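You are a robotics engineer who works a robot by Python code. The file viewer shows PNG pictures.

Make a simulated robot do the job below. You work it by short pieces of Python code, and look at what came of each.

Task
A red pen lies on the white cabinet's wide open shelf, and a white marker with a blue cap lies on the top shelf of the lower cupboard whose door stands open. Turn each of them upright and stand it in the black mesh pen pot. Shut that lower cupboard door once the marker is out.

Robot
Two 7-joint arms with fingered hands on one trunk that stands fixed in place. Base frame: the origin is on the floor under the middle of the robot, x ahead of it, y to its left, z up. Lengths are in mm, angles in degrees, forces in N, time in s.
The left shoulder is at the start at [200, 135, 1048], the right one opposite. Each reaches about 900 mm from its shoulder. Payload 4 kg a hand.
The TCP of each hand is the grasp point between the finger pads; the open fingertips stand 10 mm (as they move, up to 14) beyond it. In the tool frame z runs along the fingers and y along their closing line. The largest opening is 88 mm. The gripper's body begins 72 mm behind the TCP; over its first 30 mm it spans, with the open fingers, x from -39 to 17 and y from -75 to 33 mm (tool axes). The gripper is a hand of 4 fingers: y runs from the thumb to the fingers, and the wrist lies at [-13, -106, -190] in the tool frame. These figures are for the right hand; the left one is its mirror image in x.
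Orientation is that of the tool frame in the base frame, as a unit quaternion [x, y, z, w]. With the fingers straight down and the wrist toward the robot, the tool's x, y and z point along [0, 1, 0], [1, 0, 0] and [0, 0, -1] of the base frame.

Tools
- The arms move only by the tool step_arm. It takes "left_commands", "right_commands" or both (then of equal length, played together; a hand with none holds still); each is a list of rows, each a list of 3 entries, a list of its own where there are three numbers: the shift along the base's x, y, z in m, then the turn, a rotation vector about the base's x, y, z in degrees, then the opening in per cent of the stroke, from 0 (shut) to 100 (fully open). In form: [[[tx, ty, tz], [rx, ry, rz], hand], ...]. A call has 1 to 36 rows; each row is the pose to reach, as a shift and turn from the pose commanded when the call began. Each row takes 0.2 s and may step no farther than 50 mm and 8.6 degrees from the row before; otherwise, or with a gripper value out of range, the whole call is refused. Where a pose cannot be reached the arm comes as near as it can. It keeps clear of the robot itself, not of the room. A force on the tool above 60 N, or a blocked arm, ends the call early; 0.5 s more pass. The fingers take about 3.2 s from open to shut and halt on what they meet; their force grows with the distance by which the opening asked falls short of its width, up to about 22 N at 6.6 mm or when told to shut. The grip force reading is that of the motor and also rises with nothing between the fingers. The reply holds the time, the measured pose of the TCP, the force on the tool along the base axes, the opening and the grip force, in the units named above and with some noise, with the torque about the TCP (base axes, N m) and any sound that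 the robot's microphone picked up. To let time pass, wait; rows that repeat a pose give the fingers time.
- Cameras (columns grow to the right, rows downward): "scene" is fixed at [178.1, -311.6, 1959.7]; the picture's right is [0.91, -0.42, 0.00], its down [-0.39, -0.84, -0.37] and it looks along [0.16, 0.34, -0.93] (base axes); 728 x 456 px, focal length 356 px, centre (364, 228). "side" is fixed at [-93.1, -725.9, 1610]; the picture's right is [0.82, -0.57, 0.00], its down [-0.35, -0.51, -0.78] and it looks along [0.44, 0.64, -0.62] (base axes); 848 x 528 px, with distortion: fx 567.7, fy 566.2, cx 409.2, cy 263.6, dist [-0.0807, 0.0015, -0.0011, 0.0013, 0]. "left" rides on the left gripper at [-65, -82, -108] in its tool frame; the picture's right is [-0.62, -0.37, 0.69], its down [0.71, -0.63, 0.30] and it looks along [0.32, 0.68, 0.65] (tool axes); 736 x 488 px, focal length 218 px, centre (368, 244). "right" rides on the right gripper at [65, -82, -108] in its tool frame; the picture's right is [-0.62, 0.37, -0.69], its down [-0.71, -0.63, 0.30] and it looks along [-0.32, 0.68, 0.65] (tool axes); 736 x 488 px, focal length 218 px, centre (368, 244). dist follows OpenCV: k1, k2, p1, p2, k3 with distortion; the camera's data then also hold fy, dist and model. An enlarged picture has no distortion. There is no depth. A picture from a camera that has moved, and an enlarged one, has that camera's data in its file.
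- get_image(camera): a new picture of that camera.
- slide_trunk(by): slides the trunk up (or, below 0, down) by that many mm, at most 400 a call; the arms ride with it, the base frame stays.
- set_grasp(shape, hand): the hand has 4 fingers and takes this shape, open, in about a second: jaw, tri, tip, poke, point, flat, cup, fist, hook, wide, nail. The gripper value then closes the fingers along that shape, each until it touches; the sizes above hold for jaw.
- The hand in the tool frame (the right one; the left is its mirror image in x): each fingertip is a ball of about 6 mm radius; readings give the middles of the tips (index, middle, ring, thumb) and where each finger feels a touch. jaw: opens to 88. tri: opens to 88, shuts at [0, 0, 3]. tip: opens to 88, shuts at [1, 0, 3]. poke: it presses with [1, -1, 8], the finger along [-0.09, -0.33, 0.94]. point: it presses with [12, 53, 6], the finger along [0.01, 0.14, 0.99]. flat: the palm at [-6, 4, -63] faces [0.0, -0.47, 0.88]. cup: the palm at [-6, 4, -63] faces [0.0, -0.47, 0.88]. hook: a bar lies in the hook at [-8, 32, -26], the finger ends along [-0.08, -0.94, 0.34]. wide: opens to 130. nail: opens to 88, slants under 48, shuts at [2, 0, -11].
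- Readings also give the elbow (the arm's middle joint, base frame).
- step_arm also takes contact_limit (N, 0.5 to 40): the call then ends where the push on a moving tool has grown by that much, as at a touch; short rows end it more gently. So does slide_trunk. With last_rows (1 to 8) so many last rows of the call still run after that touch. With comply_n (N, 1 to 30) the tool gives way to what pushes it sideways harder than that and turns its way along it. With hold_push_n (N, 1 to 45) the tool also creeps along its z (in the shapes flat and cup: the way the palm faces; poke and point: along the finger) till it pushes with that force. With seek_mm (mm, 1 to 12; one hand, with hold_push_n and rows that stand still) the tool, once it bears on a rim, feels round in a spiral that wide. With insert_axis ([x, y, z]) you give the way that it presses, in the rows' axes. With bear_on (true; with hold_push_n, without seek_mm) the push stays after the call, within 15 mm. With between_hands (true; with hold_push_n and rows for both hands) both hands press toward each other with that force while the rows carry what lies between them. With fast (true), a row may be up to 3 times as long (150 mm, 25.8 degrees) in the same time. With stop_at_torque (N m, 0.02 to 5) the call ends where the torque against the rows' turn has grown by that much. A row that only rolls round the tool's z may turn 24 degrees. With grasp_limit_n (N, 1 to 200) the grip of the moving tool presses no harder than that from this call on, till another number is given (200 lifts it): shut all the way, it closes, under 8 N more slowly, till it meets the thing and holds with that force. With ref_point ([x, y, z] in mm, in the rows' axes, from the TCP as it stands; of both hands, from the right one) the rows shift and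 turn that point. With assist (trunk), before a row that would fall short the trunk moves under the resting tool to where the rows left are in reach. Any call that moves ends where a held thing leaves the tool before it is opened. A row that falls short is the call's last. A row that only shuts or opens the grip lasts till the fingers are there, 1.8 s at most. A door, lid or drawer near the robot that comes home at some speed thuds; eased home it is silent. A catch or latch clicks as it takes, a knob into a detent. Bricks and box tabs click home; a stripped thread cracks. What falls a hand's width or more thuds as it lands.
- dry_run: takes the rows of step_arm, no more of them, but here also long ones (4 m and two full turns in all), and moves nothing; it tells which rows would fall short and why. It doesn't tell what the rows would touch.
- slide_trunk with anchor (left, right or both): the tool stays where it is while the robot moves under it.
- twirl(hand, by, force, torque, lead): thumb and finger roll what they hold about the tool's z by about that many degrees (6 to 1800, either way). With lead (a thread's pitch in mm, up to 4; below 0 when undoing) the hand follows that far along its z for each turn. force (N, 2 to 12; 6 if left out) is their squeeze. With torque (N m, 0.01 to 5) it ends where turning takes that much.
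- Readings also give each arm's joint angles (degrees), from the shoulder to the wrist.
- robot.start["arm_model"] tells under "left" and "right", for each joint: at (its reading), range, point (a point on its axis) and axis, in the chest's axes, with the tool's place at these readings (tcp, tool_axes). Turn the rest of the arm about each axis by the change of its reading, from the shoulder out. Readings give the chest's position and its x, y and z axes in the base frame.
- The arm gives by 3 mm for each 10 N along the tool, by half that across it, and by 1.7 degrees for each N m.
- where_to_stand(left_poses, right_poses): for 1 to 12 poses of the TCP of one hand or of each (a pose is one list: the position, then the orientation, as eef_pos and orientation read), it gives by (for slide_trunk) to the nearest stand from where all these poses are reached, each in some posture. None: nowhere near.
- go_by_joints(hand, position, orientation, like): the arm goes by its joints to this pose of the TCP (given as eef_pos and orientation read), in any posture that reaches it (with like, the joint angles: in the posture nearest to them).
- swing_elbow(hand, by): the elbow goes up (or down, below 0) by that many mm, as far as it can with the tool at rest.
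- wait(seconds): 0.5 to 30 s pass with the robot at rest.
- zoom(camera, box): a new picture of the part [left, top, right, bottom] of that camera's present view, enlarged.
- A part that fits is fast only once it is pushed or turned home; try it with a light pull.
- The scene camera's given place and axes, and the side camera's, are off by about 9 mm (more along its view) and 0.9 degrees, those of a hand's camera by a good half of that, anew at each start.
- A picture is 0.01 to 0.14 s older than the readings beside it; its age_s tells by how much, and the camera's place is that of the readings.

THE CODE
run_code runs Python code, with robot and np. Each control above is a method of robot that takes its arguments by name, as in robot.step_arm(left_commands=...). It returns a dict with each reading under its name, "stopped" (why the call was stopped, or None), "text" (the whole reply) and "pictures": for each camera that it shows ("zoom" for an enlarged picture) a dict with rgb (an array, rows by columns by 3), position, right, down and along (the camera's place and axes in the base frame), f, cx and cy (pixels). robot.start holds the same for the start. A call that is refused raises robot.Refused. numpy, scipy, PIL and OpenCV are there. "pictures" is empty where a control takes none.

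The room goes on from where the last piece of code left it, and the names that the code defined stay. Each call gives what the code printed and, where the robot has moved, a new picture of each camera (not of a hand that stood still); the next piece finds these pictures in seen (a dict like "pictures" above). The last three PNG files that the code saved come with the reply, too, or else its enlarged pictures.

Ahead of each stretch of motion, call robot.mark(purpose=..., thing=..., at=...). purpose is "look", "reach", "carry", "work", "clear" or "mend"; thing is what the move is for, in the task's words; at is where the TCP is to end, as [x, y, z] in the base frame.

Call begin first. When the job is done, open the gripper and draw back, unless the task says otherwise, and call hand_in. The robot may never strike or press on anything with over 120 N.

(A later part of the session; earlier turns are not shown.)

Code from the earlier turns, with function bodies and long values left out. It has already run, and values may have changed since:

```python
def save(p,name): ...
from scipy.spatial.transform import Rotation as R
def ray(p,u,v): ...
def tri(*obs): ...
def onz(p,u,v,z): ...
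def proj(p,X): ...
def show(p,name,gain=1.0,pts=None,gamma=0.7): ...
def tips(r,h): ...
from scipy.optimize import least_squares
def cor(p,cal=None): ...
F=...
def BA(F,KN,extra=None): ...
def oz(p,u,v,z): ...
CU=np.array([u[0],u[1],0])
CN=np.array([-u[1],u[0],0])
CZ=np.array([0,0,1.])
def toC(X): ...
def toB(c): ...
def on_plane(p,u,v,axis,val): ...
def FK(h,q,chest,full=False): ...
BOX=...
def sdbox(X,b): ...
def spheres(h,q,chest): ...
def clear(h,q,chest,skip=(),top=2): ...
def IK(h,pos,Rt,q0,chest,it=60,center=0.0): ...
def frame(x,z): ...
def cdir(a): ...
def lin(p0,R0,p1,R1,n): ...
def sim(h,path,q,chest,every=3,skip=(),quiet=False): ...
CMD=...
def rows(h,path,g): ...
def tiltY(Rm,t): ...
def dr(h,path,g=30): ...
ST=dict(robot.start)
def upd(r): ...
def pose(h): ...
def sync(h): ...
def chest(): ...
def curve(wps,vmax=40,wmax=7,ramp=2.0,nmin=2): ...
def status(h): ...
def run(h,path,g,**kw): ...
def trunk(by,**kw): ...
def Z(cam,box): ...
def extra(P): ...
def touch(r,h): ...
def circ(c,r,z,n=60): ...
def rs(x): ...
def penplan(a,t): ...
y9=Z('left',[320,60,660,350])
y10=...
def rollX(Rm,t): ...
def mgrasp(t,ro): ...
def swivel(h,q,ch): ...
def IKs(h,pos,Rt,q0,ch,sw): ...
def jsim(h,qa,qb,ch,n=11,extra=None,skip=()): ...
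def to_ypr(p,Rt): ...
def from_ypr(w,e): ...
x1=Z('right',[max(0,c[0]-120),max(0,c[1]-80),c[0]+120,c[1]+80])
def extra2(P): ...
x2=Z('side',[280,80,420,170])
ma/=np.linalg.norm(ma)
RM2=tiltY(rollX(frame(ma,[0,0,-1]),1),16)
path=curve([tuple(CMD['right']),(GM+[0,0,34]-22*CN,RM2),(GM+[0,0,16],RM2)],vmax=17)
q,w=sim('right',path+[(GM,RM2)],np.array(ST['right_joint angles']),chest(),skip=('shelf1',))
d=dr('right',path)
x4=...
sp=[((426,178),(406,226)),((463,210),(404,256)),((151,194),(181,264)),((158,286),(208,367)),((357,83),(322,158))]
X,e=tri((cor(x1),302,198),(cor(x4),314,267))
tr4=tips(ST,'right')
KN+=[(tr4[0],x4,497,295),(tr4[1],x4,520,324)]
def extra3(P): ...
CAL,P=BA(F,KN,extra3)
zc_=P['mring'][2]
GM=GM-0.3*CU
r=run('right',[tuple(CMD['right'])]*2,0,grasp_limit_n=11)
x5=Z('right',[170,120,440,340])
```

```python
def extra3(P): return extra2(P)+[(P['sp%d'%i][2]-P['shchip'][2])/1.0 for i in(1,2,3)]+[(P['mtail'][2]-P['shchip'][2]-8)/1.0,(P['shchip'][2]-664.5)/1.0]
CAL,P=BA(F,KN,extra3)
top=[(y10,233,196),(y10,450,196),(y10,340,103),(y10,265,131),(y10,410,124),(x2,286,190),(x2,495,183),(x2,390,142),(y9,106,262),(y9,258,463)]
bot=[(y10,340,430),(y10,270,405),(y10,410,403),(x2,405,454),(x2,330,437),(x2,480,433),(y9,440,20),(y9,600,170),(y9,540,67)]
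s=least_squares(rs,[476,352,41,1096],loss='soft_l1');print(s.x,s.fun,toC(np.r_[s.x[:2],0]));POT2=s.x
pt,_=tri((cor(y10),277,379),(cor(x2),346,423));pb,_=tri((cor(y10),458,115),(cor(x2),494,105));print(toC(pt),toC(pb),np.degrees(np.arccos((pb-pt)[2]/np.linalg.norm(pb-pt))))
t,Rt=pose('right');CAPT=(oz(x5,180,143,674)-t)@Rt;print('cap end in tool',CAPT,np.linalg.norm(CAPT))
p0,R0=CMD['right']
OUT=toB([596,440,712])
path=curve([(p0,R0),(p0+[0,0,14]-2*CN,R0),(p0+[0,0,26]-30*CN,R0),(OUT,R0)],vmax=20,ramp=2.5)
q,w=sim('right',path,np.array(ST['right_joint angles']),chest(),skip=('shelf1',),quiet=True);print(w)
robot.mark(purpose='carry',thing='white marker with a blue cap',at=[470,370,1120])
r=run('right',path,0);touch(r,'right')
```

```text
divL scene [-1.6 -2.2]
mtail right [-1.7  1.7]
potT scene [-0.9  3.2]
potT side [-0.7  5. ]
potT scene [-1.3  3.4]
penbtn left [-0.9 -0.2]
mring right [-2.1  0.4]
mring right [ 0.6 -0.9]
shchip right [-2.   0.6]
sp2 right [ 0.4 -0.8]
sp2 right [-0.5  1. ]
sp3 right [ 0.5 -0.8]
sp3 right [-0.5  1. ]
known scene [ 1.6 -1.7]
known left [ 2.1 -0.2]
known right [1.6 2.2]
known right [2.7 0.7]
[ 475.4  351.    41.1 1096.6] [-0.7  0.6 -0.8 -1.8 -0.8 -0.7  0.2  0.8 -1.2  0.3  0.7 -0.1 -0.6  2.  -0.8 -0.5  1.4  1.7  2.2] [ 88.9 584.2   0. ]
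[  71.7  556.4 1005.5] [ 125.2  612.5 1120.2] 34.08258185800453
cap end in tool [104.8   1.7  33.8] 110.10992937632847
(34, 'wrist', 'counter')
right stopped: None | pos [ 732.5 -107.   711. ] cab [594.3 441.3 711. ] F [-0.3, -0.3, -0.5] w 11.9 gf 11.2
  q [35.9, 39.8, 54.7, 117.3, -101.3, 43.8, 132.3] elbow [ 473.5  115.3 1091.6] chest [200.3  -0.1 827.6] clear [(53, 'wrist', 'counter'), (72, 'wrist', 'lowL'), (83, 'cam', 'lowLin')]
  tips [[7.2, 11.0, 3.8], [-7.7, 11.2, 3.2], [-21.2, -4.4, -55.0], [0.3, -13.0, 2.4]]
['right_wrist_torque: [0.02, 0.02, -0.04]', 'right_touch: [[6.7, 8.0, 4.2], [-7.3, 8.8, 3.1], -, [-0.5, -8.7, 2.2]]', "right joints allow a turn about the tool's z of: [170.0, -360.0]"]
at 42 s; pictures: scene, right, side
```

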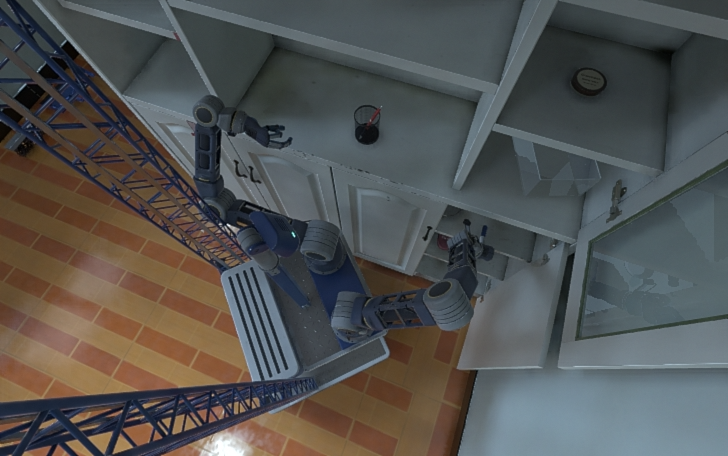

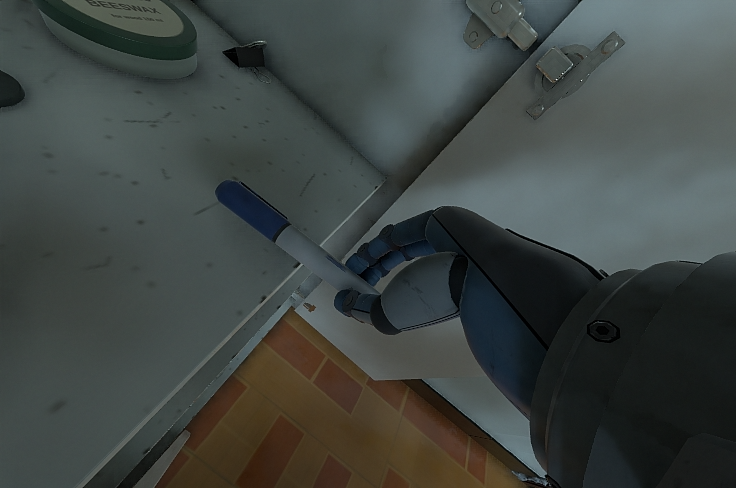

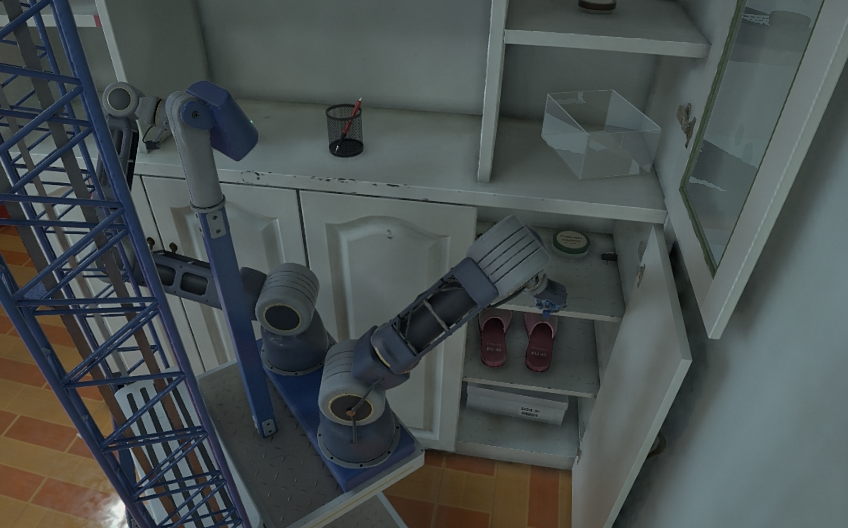

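```python
BOX['pot']=([47,542,1001],[131,626,1097])
MG=np.array([0,0,3.3]);mdir=(CAPT-MG)/np.linalg.norm(CAPT-MG);CAPE=MG+mdir*113
def rot_between(a,b):
    v=np.cross(a,b);return R.from_rotvec(v/np.linalg.norm(v)*np.arctan2(np.linalg.norm(v),a@b)).as_matrix()
def potpose(a,sl=3.5):
    Rq=tiltY(frame([0,0,-1],cdir(a)),16);want=-(CZ*np.cos(np.radians(sl))+cdir(136)*np.sin(np.radians(sl)))
    Rq=rot_between(Rq@mdir,want)@Rq;bt=np.r_[POT2[:2],1122]+16*cdir(136);return bt-Rq@CAPE,Rq
p0,R0=CMD['right'];qR=np.array(ST['right_joint angles']);ch=chest()
def carry(a):
    hv,RQ=potpose(a);O2=toB([594,375,745]);e0=to_ypr(O2,R0)[1];e1=to_ypr(hv,RQ)[1]
    W=[(p0,R0),(O2,R0),from_ypr([470,245,1050],e0+(e1-e0)*[0.05,0,0.3]),from_ypr([390,240,1230],e0+(e1-e0)*[0.4,0.2,0.6]),from_ypr([270,300,1305],e0+(e1-e0)*[0.85,0.85,0.9]),(hv+[0,0,8]-55*CN+10*CU,RQ),(hv,RQ)]
    return curve(W,wmax=8,vmax=42),hv,RQ
for a in(85,95,105):
    p2,hv,RQ=carry(a);full=p2+lin(hv,RQ,hv-[0,0,117],RQ,2)
    q2,w=sim('right',full,qR,ch,quiet=True,skip=('pot',));print(a,len(p2),dr('right',full,0),q2.round(),w,toC(hv))
p2,hv,RQ=carry(95)
print([round(min(sdbox(toC(np.array([p,p+Rt@CAPE/2,p+Rt@CAPE])),b).min() for b in BOX.values())) for p,Rt in p2])
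print(np.array([toC(p+Rt@CAPE) for p,Rt in p2[-9:]]))
```

```text
85 31 OK [ 13.  26.  98.  92. -46.  20. -61.] (58, 'wrist', 'counter') [  72.1  597.  1235.8]
95 31 (row 29: the arm is stretched; short by 25.0 mm and 226.0 degrees; another posture of the arm r [  9.  41. 107.  89. -50.  29. -71.] (51, 'wrist', 'upshelf') [  72.6  597.  1235.9]
105 32 (row 28: joint 6 at its end (1 is at the shoulder); short by 25.0 mm and 200.0 degrees; another [  4.  53. 113.  85. -49.  39. -83.] (44, 'wrist', 'upshelf') [  73.2  597.1 1235.9]
[50, 62, 83, 101, 125, 119, 106, 94, 85, 79, 76, 78, 82, 86, 89, 89, 87, 82, 75, 70, 66, 65, 69, 77, 88, 73, 50, 38, 32, 27, 25]
[[ 239.6  424.  1068.5]
 [ 218.5  441.1 1079.9]
 [ 196.5  459.5 1091.4]
 [ 165.7  478.4 1104.3]
 [ 132.4  495.9 1116.5]
 [ 100.5  518.7 1127. ]
 [  82.5  555.  1129. ]
 [  77.7  585.2 1124.2]
 [  77.4  595.3 1122. ]]
at 42 s; pictures: scene, side
```

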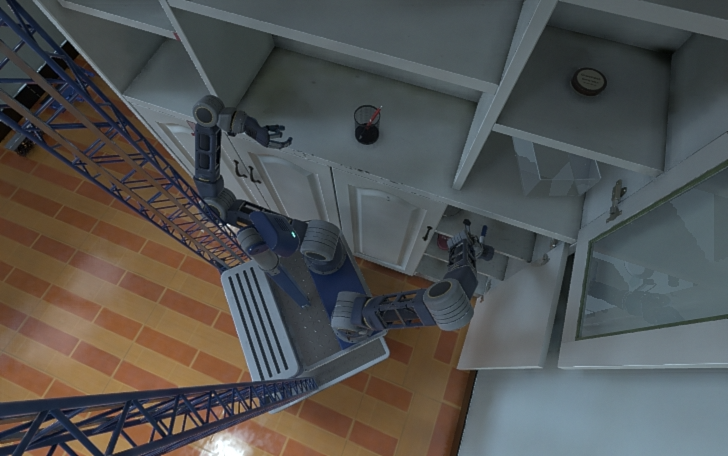

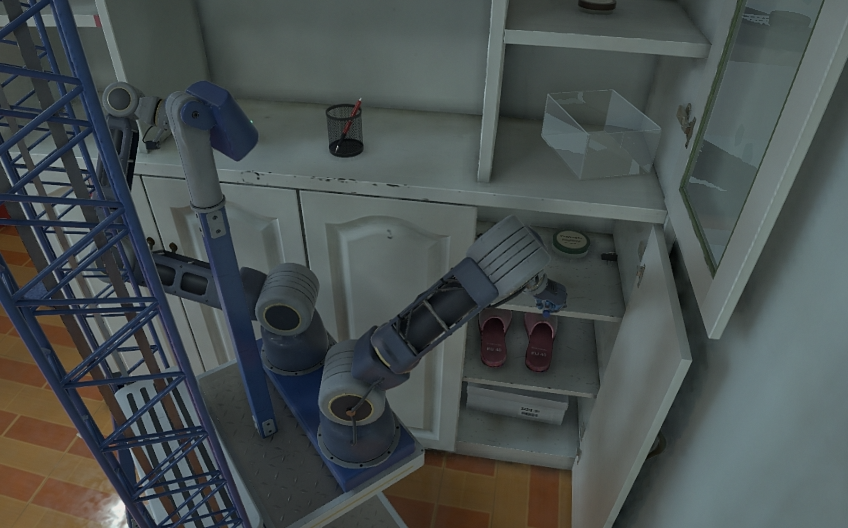

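```python
def rows(h,path,g):
    p0,R0=CMD[h];out=[];g=np.broadcast_to(g,len(path));last=np.zeros(3)
    for (p,Rm),gi in zip(path,g):
        v=np.degrees(R.from_matrix(Rm@R0.T).as_rotvec());n=np.linalg.norm(v)
        if n>90:
            alt=v*(n-360)/n
            if np.linalg.norm(alt-last)<np.linalg.norm(v-last): v=alt
        last=v;out.append([((p-p0)/1000).tolist(),v.tolist(),float(gi)])
    return out
hv,RQ=potpose(85);O2=toB([594,375,745]);e0=to_ypr(O2,R0)[1];e1=to_ypr(hv,RQ)[1]
W=[(p0,R0),(O2,R0),from_ypr([470,245,1050],e0+(e1-e0)*[0.05,0,0.3]),from_ypr([390,240,1230],e0+(e1-e0)*[0.4,0.2,0.6]),from_ypr([270,300,1305],e0+(e1-e0)*[0.85,0.85,0.9]),(hv+[0,0,8]-55*CN+10*CU,RQ),(hv,RQ)]
p2=curve(W,wmax=7.3,vmax=42);rw=rows('right',p2,0);print(len(p2),np.linalg.norm(np.diff([x[1] for x in rw],axis=0),axis=1).max(),np.linalg.norm(rw[-1][1]))
d=dr('right',p2,0);print(d)
if d=='OK':
    r=run('right',p2,0);touch(r,'right');t,Rt=pose('right')
    x6=Z('scene',[300,50,450,160]);show(cor(x6),'a.png',1.4,[t+Rt@CAPE])
    x7=Z('side',[260,10,460,170]);show(cor(x7),'b.png',1.4,[t+Rt@CAPE])
```

```text
33 7.664315043005837 175.87025225550067
OK
right stopped: None | pos [ 470.2  374.5 1234.7] cab [  68.6  597.2 1234.7] F [0.1, 0.7, -0.5] w 11.2 gf 11.0
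  q [-3.3, 29.1, 98.4, 64.7, -45.6, 43.4, -68.8] elbow [ 325.9  195.6 1144. ] chest [200.1   0.2 827.6] clear [(61, 'wrist', 'upshelf'), (116, 'cam', 'pot'), (187, 'cam', 'counter')]
  tips [[7.2, 11.0, 3.8], [-8.2, 10.3, 3.3], [-21.2, -4.4, -55.0], [0.4, -13.0, 2.7]]
['right_wrist_torque: [0.0, 0.01, -0.05]', 'right_touch: [[6.8, 7.0, 3.9], [-8.7, 6.5, 2.7], -, [-2.0, -8.8, 4.2]]', "right joints allow a turn about the tool's z of: [40.0, -40.0]"]
at 49 s; pictures: scene, right, side, a.png, b.png
```

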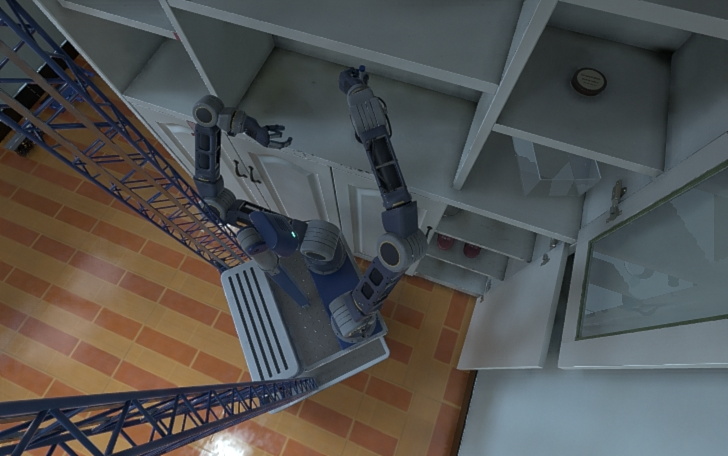

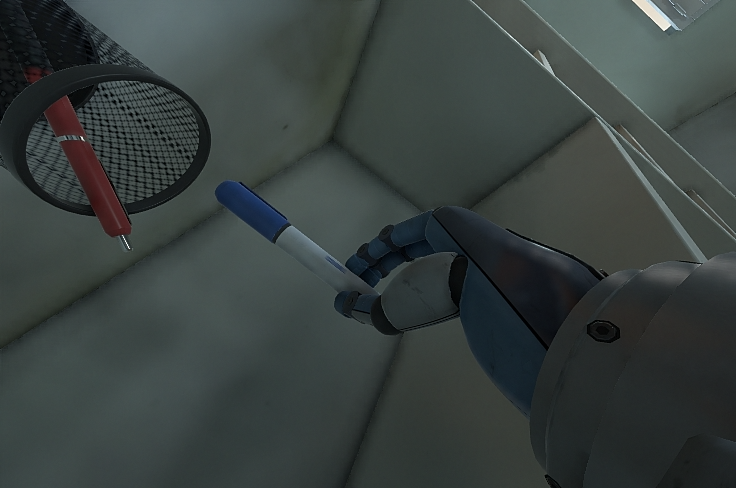

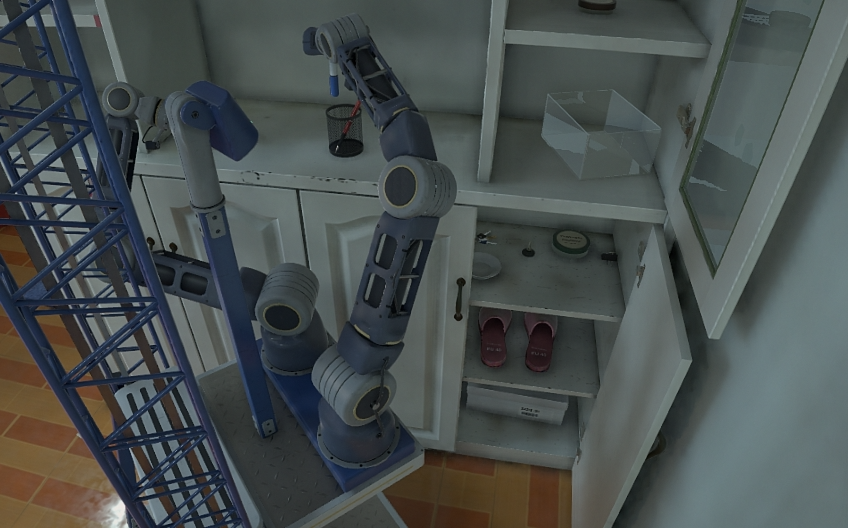

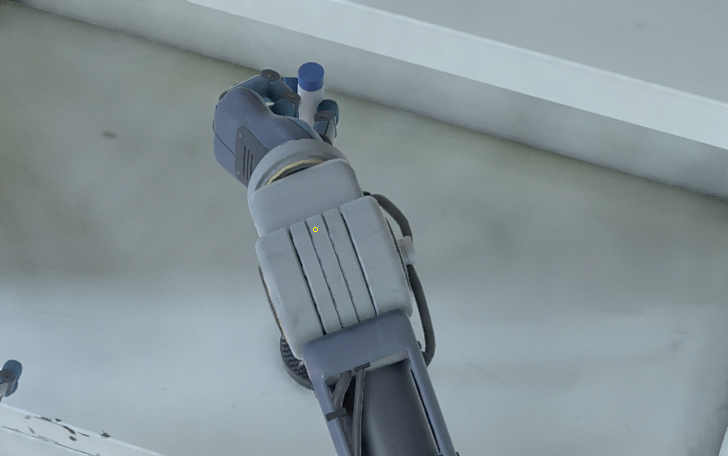

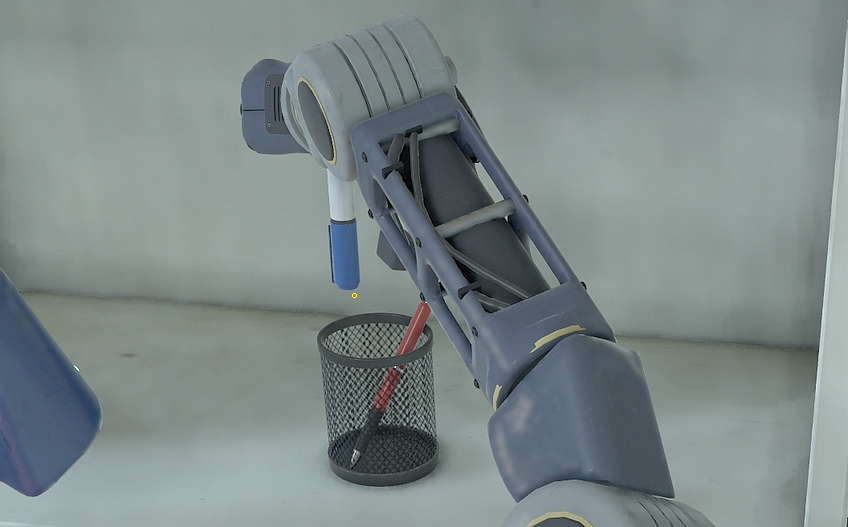

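```python
x8=Z('right',[0,30,330,280]);show(cor(x8),'a.png',1.6,np.r_[circ(POT2,POT2[2],POT2[3]),[pb]])
x9=Z('left',[330,240,510,380]);show(cor(x9),'b.png',1.6,np.r_[circ(POT2,POT2[2],POT2[3]),[pb]])
x7=Z('side',[280,60,420,165]);show(cor(x7),'c.png',1.4,np.r_[circ(POT2,POT2[2],POT2[3]),[pb]])
r=robot.get_image(camera='right');print(r['text'][:300])
```

```text
taken
at 49 s; pictures: a.png, b.png, c.png
```

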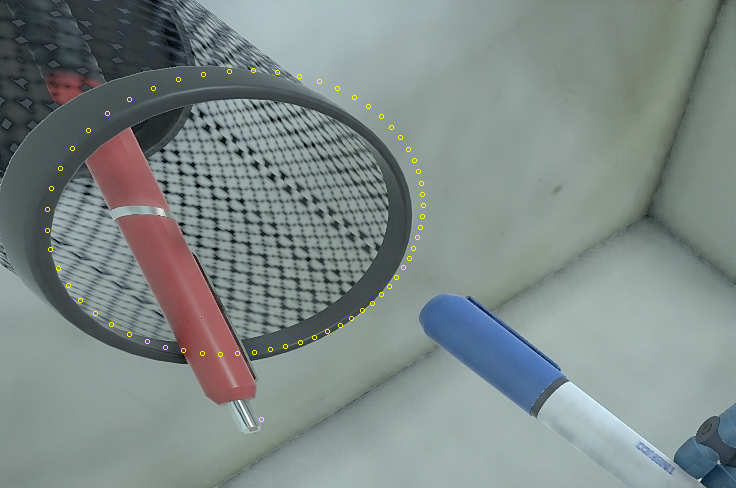

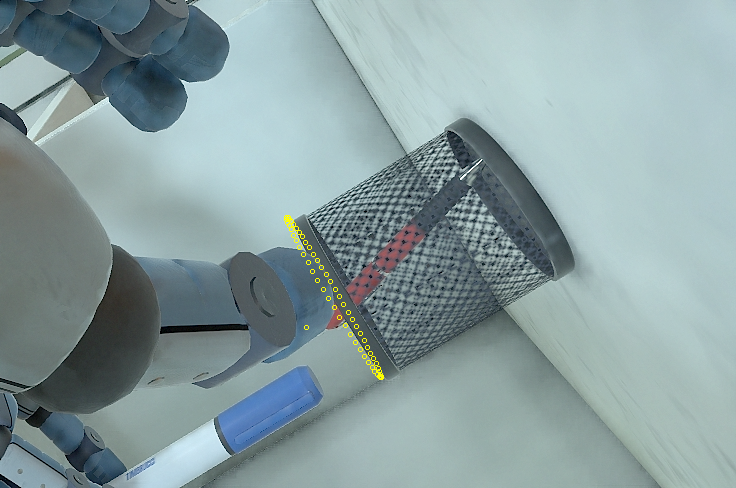

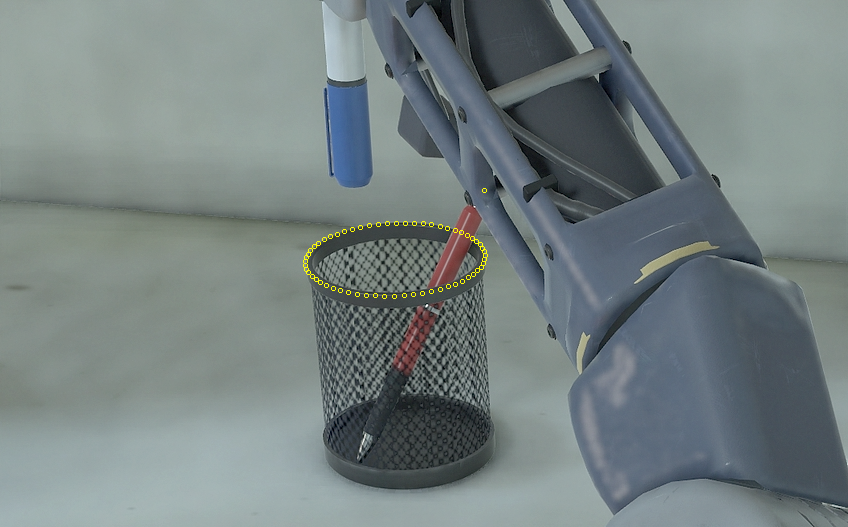

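```python
rim=[(412,215),(385,290),(320,338),(215,363),(120,345),(55,290),(33,225),(75,135),(150,97),(230,86),(330,105),(385,152)]
s=least_squares(lambda x:[np.linalg.norm(oz(x8,u,v,x[2])[:2]-x[:2])-40.8 for u,v in rim],[475,351,1096]);print(toC(s.x),s.fun);PR=s.x
X,e=tri((cor(x8),431,313),(cor(x9),314,381),(cor(x7),354,182));print('cap end',toC(X),e,(X-t)@Rt)
X2,e=tri((cor(x9),314,381),(cor(x7),354,182));C2,e2=tri((cor(x9),341,298),(cor(x7),397,260));print('rel side+left',toC(X2-C2),e,e2)
X3,e=tri((cor(x8),431,313),(cor(x9),314,381));print(toC(X3),e,(X3-t)@Rt)
print('rel in hand cam',toC(t+Rt@CAPE-PR),proj(cor(x8),t+Rt@CAPE))
print(np.degrees(R.from_matrix(Rt@RQ.T).as_rotvec()),t-hv)
```

```text
[  92.3  587.1 1095.5] [-0.1  0.9  0.1 -0.1 -0.4 -0.8 -0.1  1.   0.6  0.1  0.1 -1.4]
cap end [  68.6  604.9 1123.1] [3.2 0.7 3. ] [103.3   6.6  42.6]
rel side+left [-22.4  15.2  29.4] [0.2 0.2] [0. 0.]
[  71.3  605.9 1123.1] [1.1 1.1] [102.9   4.1  43.8]
rel in hand cam [-19.4   8.5  25.3] [421.  292.2]
[0.4 0.4 0.1] [-2.3  2.6 -1.1]
at 49 s; pictures: none, as the robot has not moved
```

```python
CAPE=np.array([103.5,4.5,42.5]);mdir=(CAPE-MG)/np.linalg.norm(CAPE-MG)
POT2=np.r_[toB([90.0,586,0])[:2],41,1096]
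hv,RQ=potpose(85,2.0);hv=hv-1.0*cdir(136)
path=curve([tuple(CMD['right']),(hv-[0,0,16],RQ),(hv-[0,0,102],RQ)],vmax=18,wmax=3)
q,w=sim('right',path,np.array(ST['right_joint angles']),chest(),skip=('pot',),quiet=True);d=dr('right',path+[(hv-[0,0,118],RQ)],0);print(d,w,len(path),toC(hv))
if d=='OK':
    robot.mark(purpose='carry',thing='white marker with a blue cap',at=(hv-[0,0,116]).tolist())
    r=run('right',path,0);touch(r,'right')
    x7=Z('side',[280,60,420,165]);show(cor(x7),'a.png',1.4)
    x9=Z('left',[330,240,510,380]);show(cor(x9),'b.png',1.6)
    x8=Z('right',[60,40,460,360]);show(cor(x8),'c.png',1.7)
```

```text
OK (61, 'wrist', 'upshelf') 8 [  76.1  596.1 1233.9]
right stopped: None | pos [ 475.5  369.9 1131.8] cab [  75.6  597.7 1131.8] F [0.0, 0.4, -0.6] w 11.2 gf 10.8
  q [10.2, 29.0, 99.8, 86.5, -45.8, 28.7, -61.5] elbow [ 355.4  173.5 1146.1] chest [200.1   0.2 827.6] clear [(41, 'palm', 'pot'), (92, 'cam', 'counter'), (127, 'cam', 'lowL')]
  tips [[7.2, 11.0, 3.8], [-8.2, 10.3, 3.3], [-21.2, -4.4, -55.0], [0.4, -13.0, 2.7]]
['right_wrist_torque: [0.02, -0.01, 0.03]', 'right_touch: [[7.1, 7.0, 4.2], [-8.0, 7.2, 2.8], -, [-0.3, -9.1, 3.6]]', "right joints allow a turn about the tool's z of: [70.0, -130.0]"]
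at 51 s; pictures: scene, right, side, a.png, b.png, c.png
```

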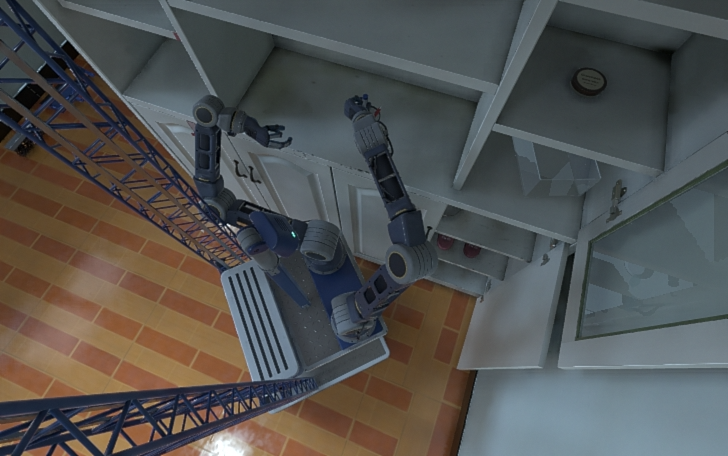

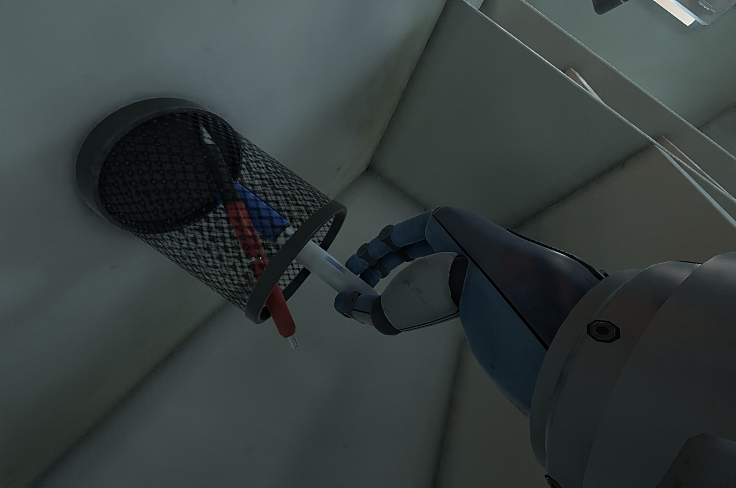

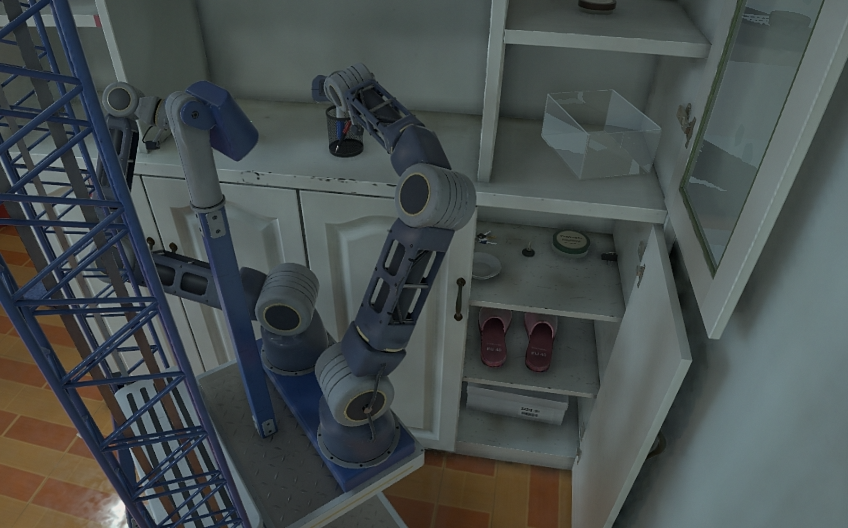

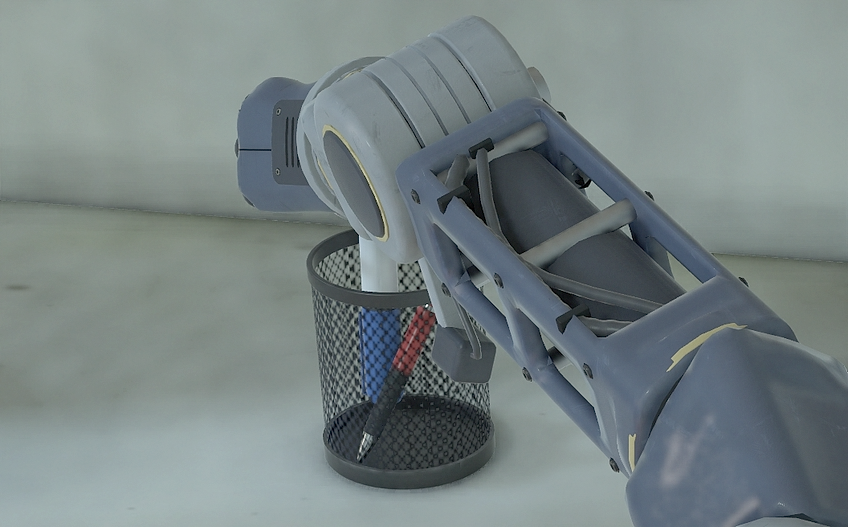

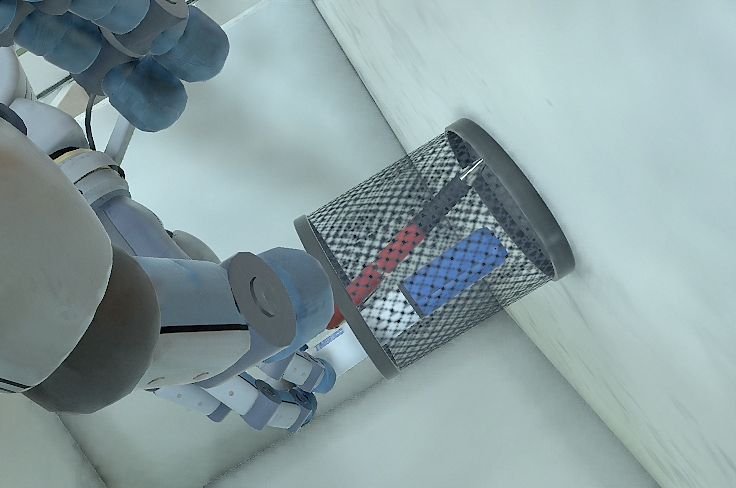

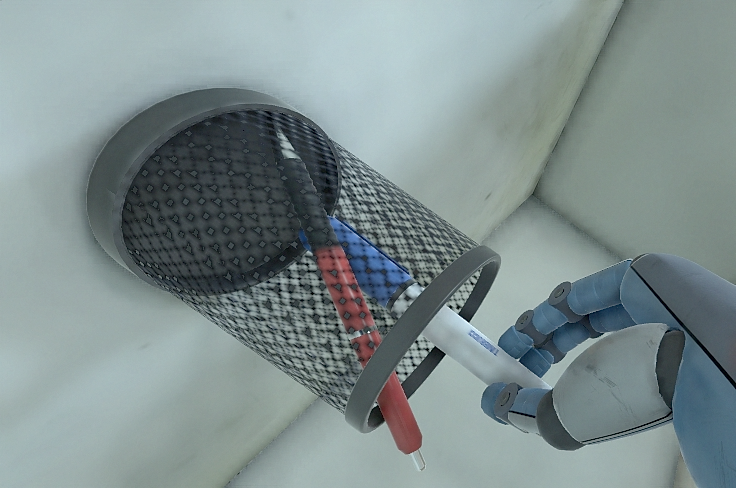

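```python
p0,R0=CMD['right']
r=run('right',[(p0-[0,0,z],R0) for z in(4,8,11,13,14.5,15.5,16.5,17.5)],0,contact_limit=2);touch(r,'right')
robot.mark(purpose='clear',thing='white marker with a blue cap',at=CMD['right'][0].tolist())
r=run('right',[tuple(CMD['right'])]*2,[24,44]);touch(r,'right')
x7=Z('side',[280,60,420,165]);show(cor(x7),'a.png',1.4)
x9=Z('left',[330,240,510,380]);show(cor(x9),'b.png',1.6)
x8=Z('right',[60,40,460,360]);show(cor(x8),'c.png',1.7)
```

```text
right stopped: None | pos [ 474.7  370.  1114.2] cab [  75.   597.2 1114.2] F [-0.5, 0.7, -0.1] w 11.2 gf 10.5
  q [11.2, 29.2, 99.6, 89.8, -48.2, 26.1, -58.8] elbow [ 357.9  170.5 1145.6] chest [200.1   0.1 828.1] clear [(24, 'thumb', 'pot'), (75, 'cam', 'counter'), (110, 'cam', 'lowL')]
  tips [[7.2, 11.0, 3.8], [-8.2, 10.3, 3.3], [-21.2, -4.4, -55.0], [0.4, -13.0, 2.7]]
['right_wrist_torque: [-0.03, 0.0, -0.03]', 'right_touch: [[7.4, 6.7, 4.7], [-7.9, 7.2, 3.2], -, [-0.7, -9.1, 4.0]]', "right joints allow a turn about the tool's z of: [360.0, -140.0]"]
right stopped: None | pos [ 474.5  370.  1114.3] cab [  74.8  597.  1114.3] F [0.3, -0.6, -0.4] w 37.5 gf 0.1
  q [11.2, 29.3, 99.6, 89.8, -48.2, 26.1, -58.8] elbow [ 357.9  170.5 1145.6] chest [200.1   0.1 828.1] clear [(24, 'thumb', 'pot'), (75, 'cam', 'counter'), (110, 'cam', 'lowL')]
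  tips [[6.4, 24.9, 3.0], [-7.3, 25.4, 2.2], [-20.6, -6.1, -46.5], [-0.1, -26.1, 3.4]]
['right_mean force: [-0.04, 0.07, -0.04]', 'right_wrist_torque: [-0.02, 0.02, 0.04]', "right joints allow a turn about the tool's z of: [360.0, -140.0]"]
at 56 s; pictures: scene, right, side, a.png, b.png, c.png
```

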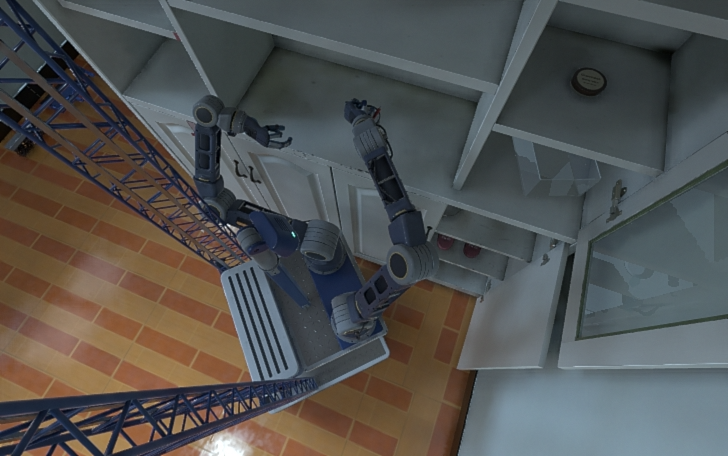

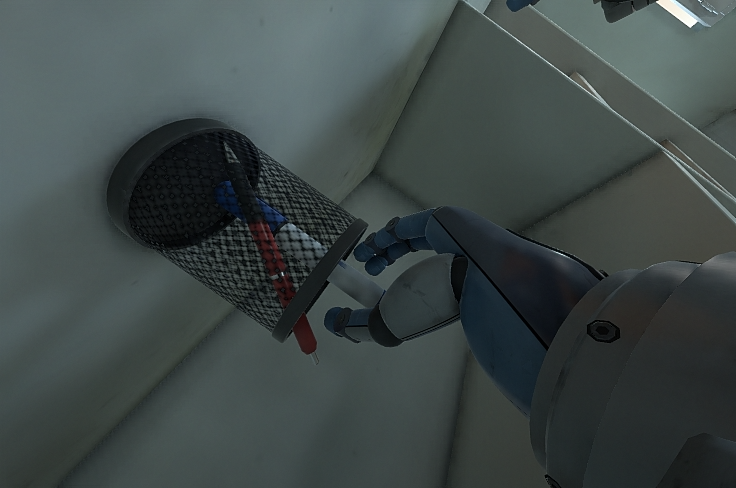

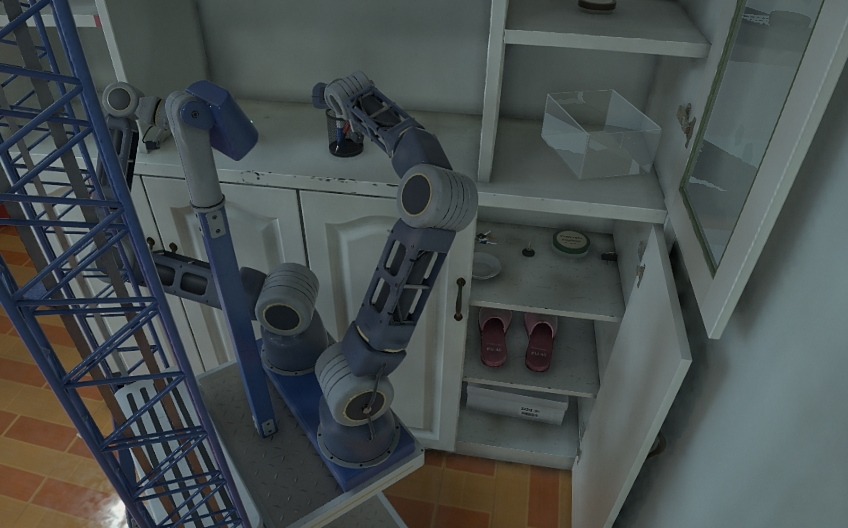

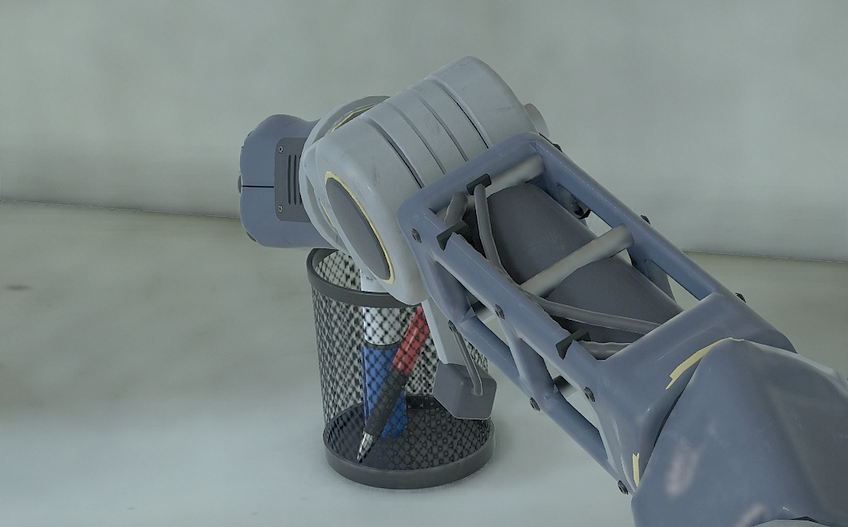

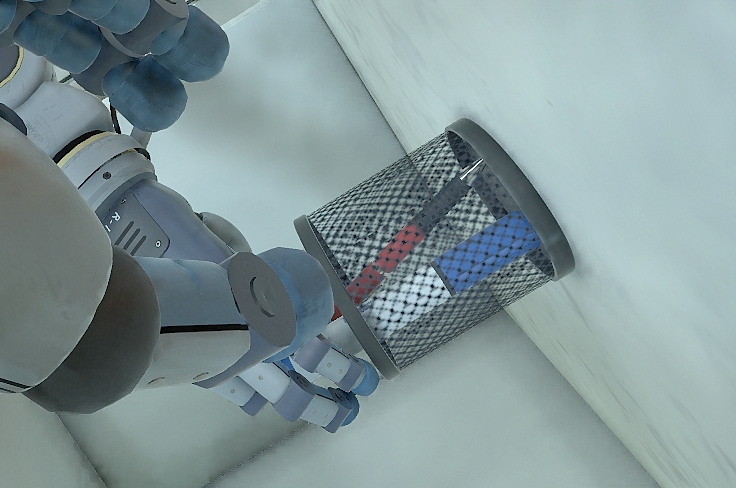

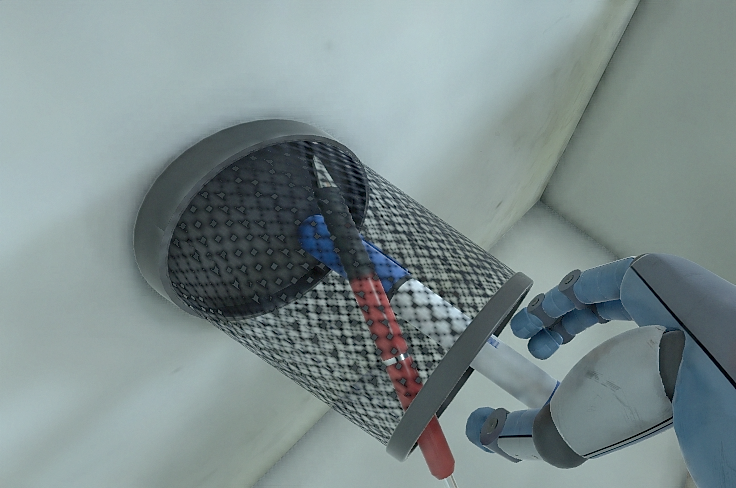

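```python
p0,R0=CMD['right'];bk=R0[:,2].copy();bk[2]=0;bk/=np.linalg.norm(bk);print(toC(bk*100))
E=p0-105*bk+25*CU+[0,0,40]
path=curve([(p0,R0),(p0-35*bk+[0,0,16],R0),(E,R0)],vmax=30,ramp=2.5)
d=dr('right',path,44);print(d)
if d=='OK':
    robot.mark(purpose='clear',thing='white marker with a blue cap',at=E.tolist())
    r=run('right',path,[44]*3+[100]*(len(path)-3));touch(r,'right')
    x10=Z('scene',[470,220,640,390]);show(cor(x10),'a.png',1.4,[P['doorTFi'],P['doorTFo'],P['doorTHi'],P['gdoorBF']])
    x11=Z('side',[600,200,800,470]);show(cor(x11),'b.png',1.4,[P['doorTFi'],P['doorTFo'],P['doorTHi'],P['gdoorBF']])
```

```text
[11.2 99.4  0. ]
OK
right stopped: None | pos [ 408.2  286.5 1155.2] cab [  86.8  491.1 1155.2] F [0.1, 0.2, -0.9] w 82.2 gf 0.1
  q [37.9, 29.7, 130.8, 99.1, -47.6, 33.4, -52.9] elbow [ 391.7   93.3 1152.7] chest [200.1   0.1 828.1] clear [(114, 'thumb', 'pot'), (141, 'cam', 'counter'), (172, 'cam', 'lowL')]
  tips [[6.6, 49.0, 2.2], [-7.8, 49.4, 4.0], [-20.6, -6.1, -46.5], [0.4, -49.5, 1.2]]
['right_wrist_torque: [-0.01, -0.01, 0.02]', "right joints allow a turn about the tool's z of: [20.0, -150.0]"]
at 57 s; pictures: scene, right, side, a.png, b.png
```

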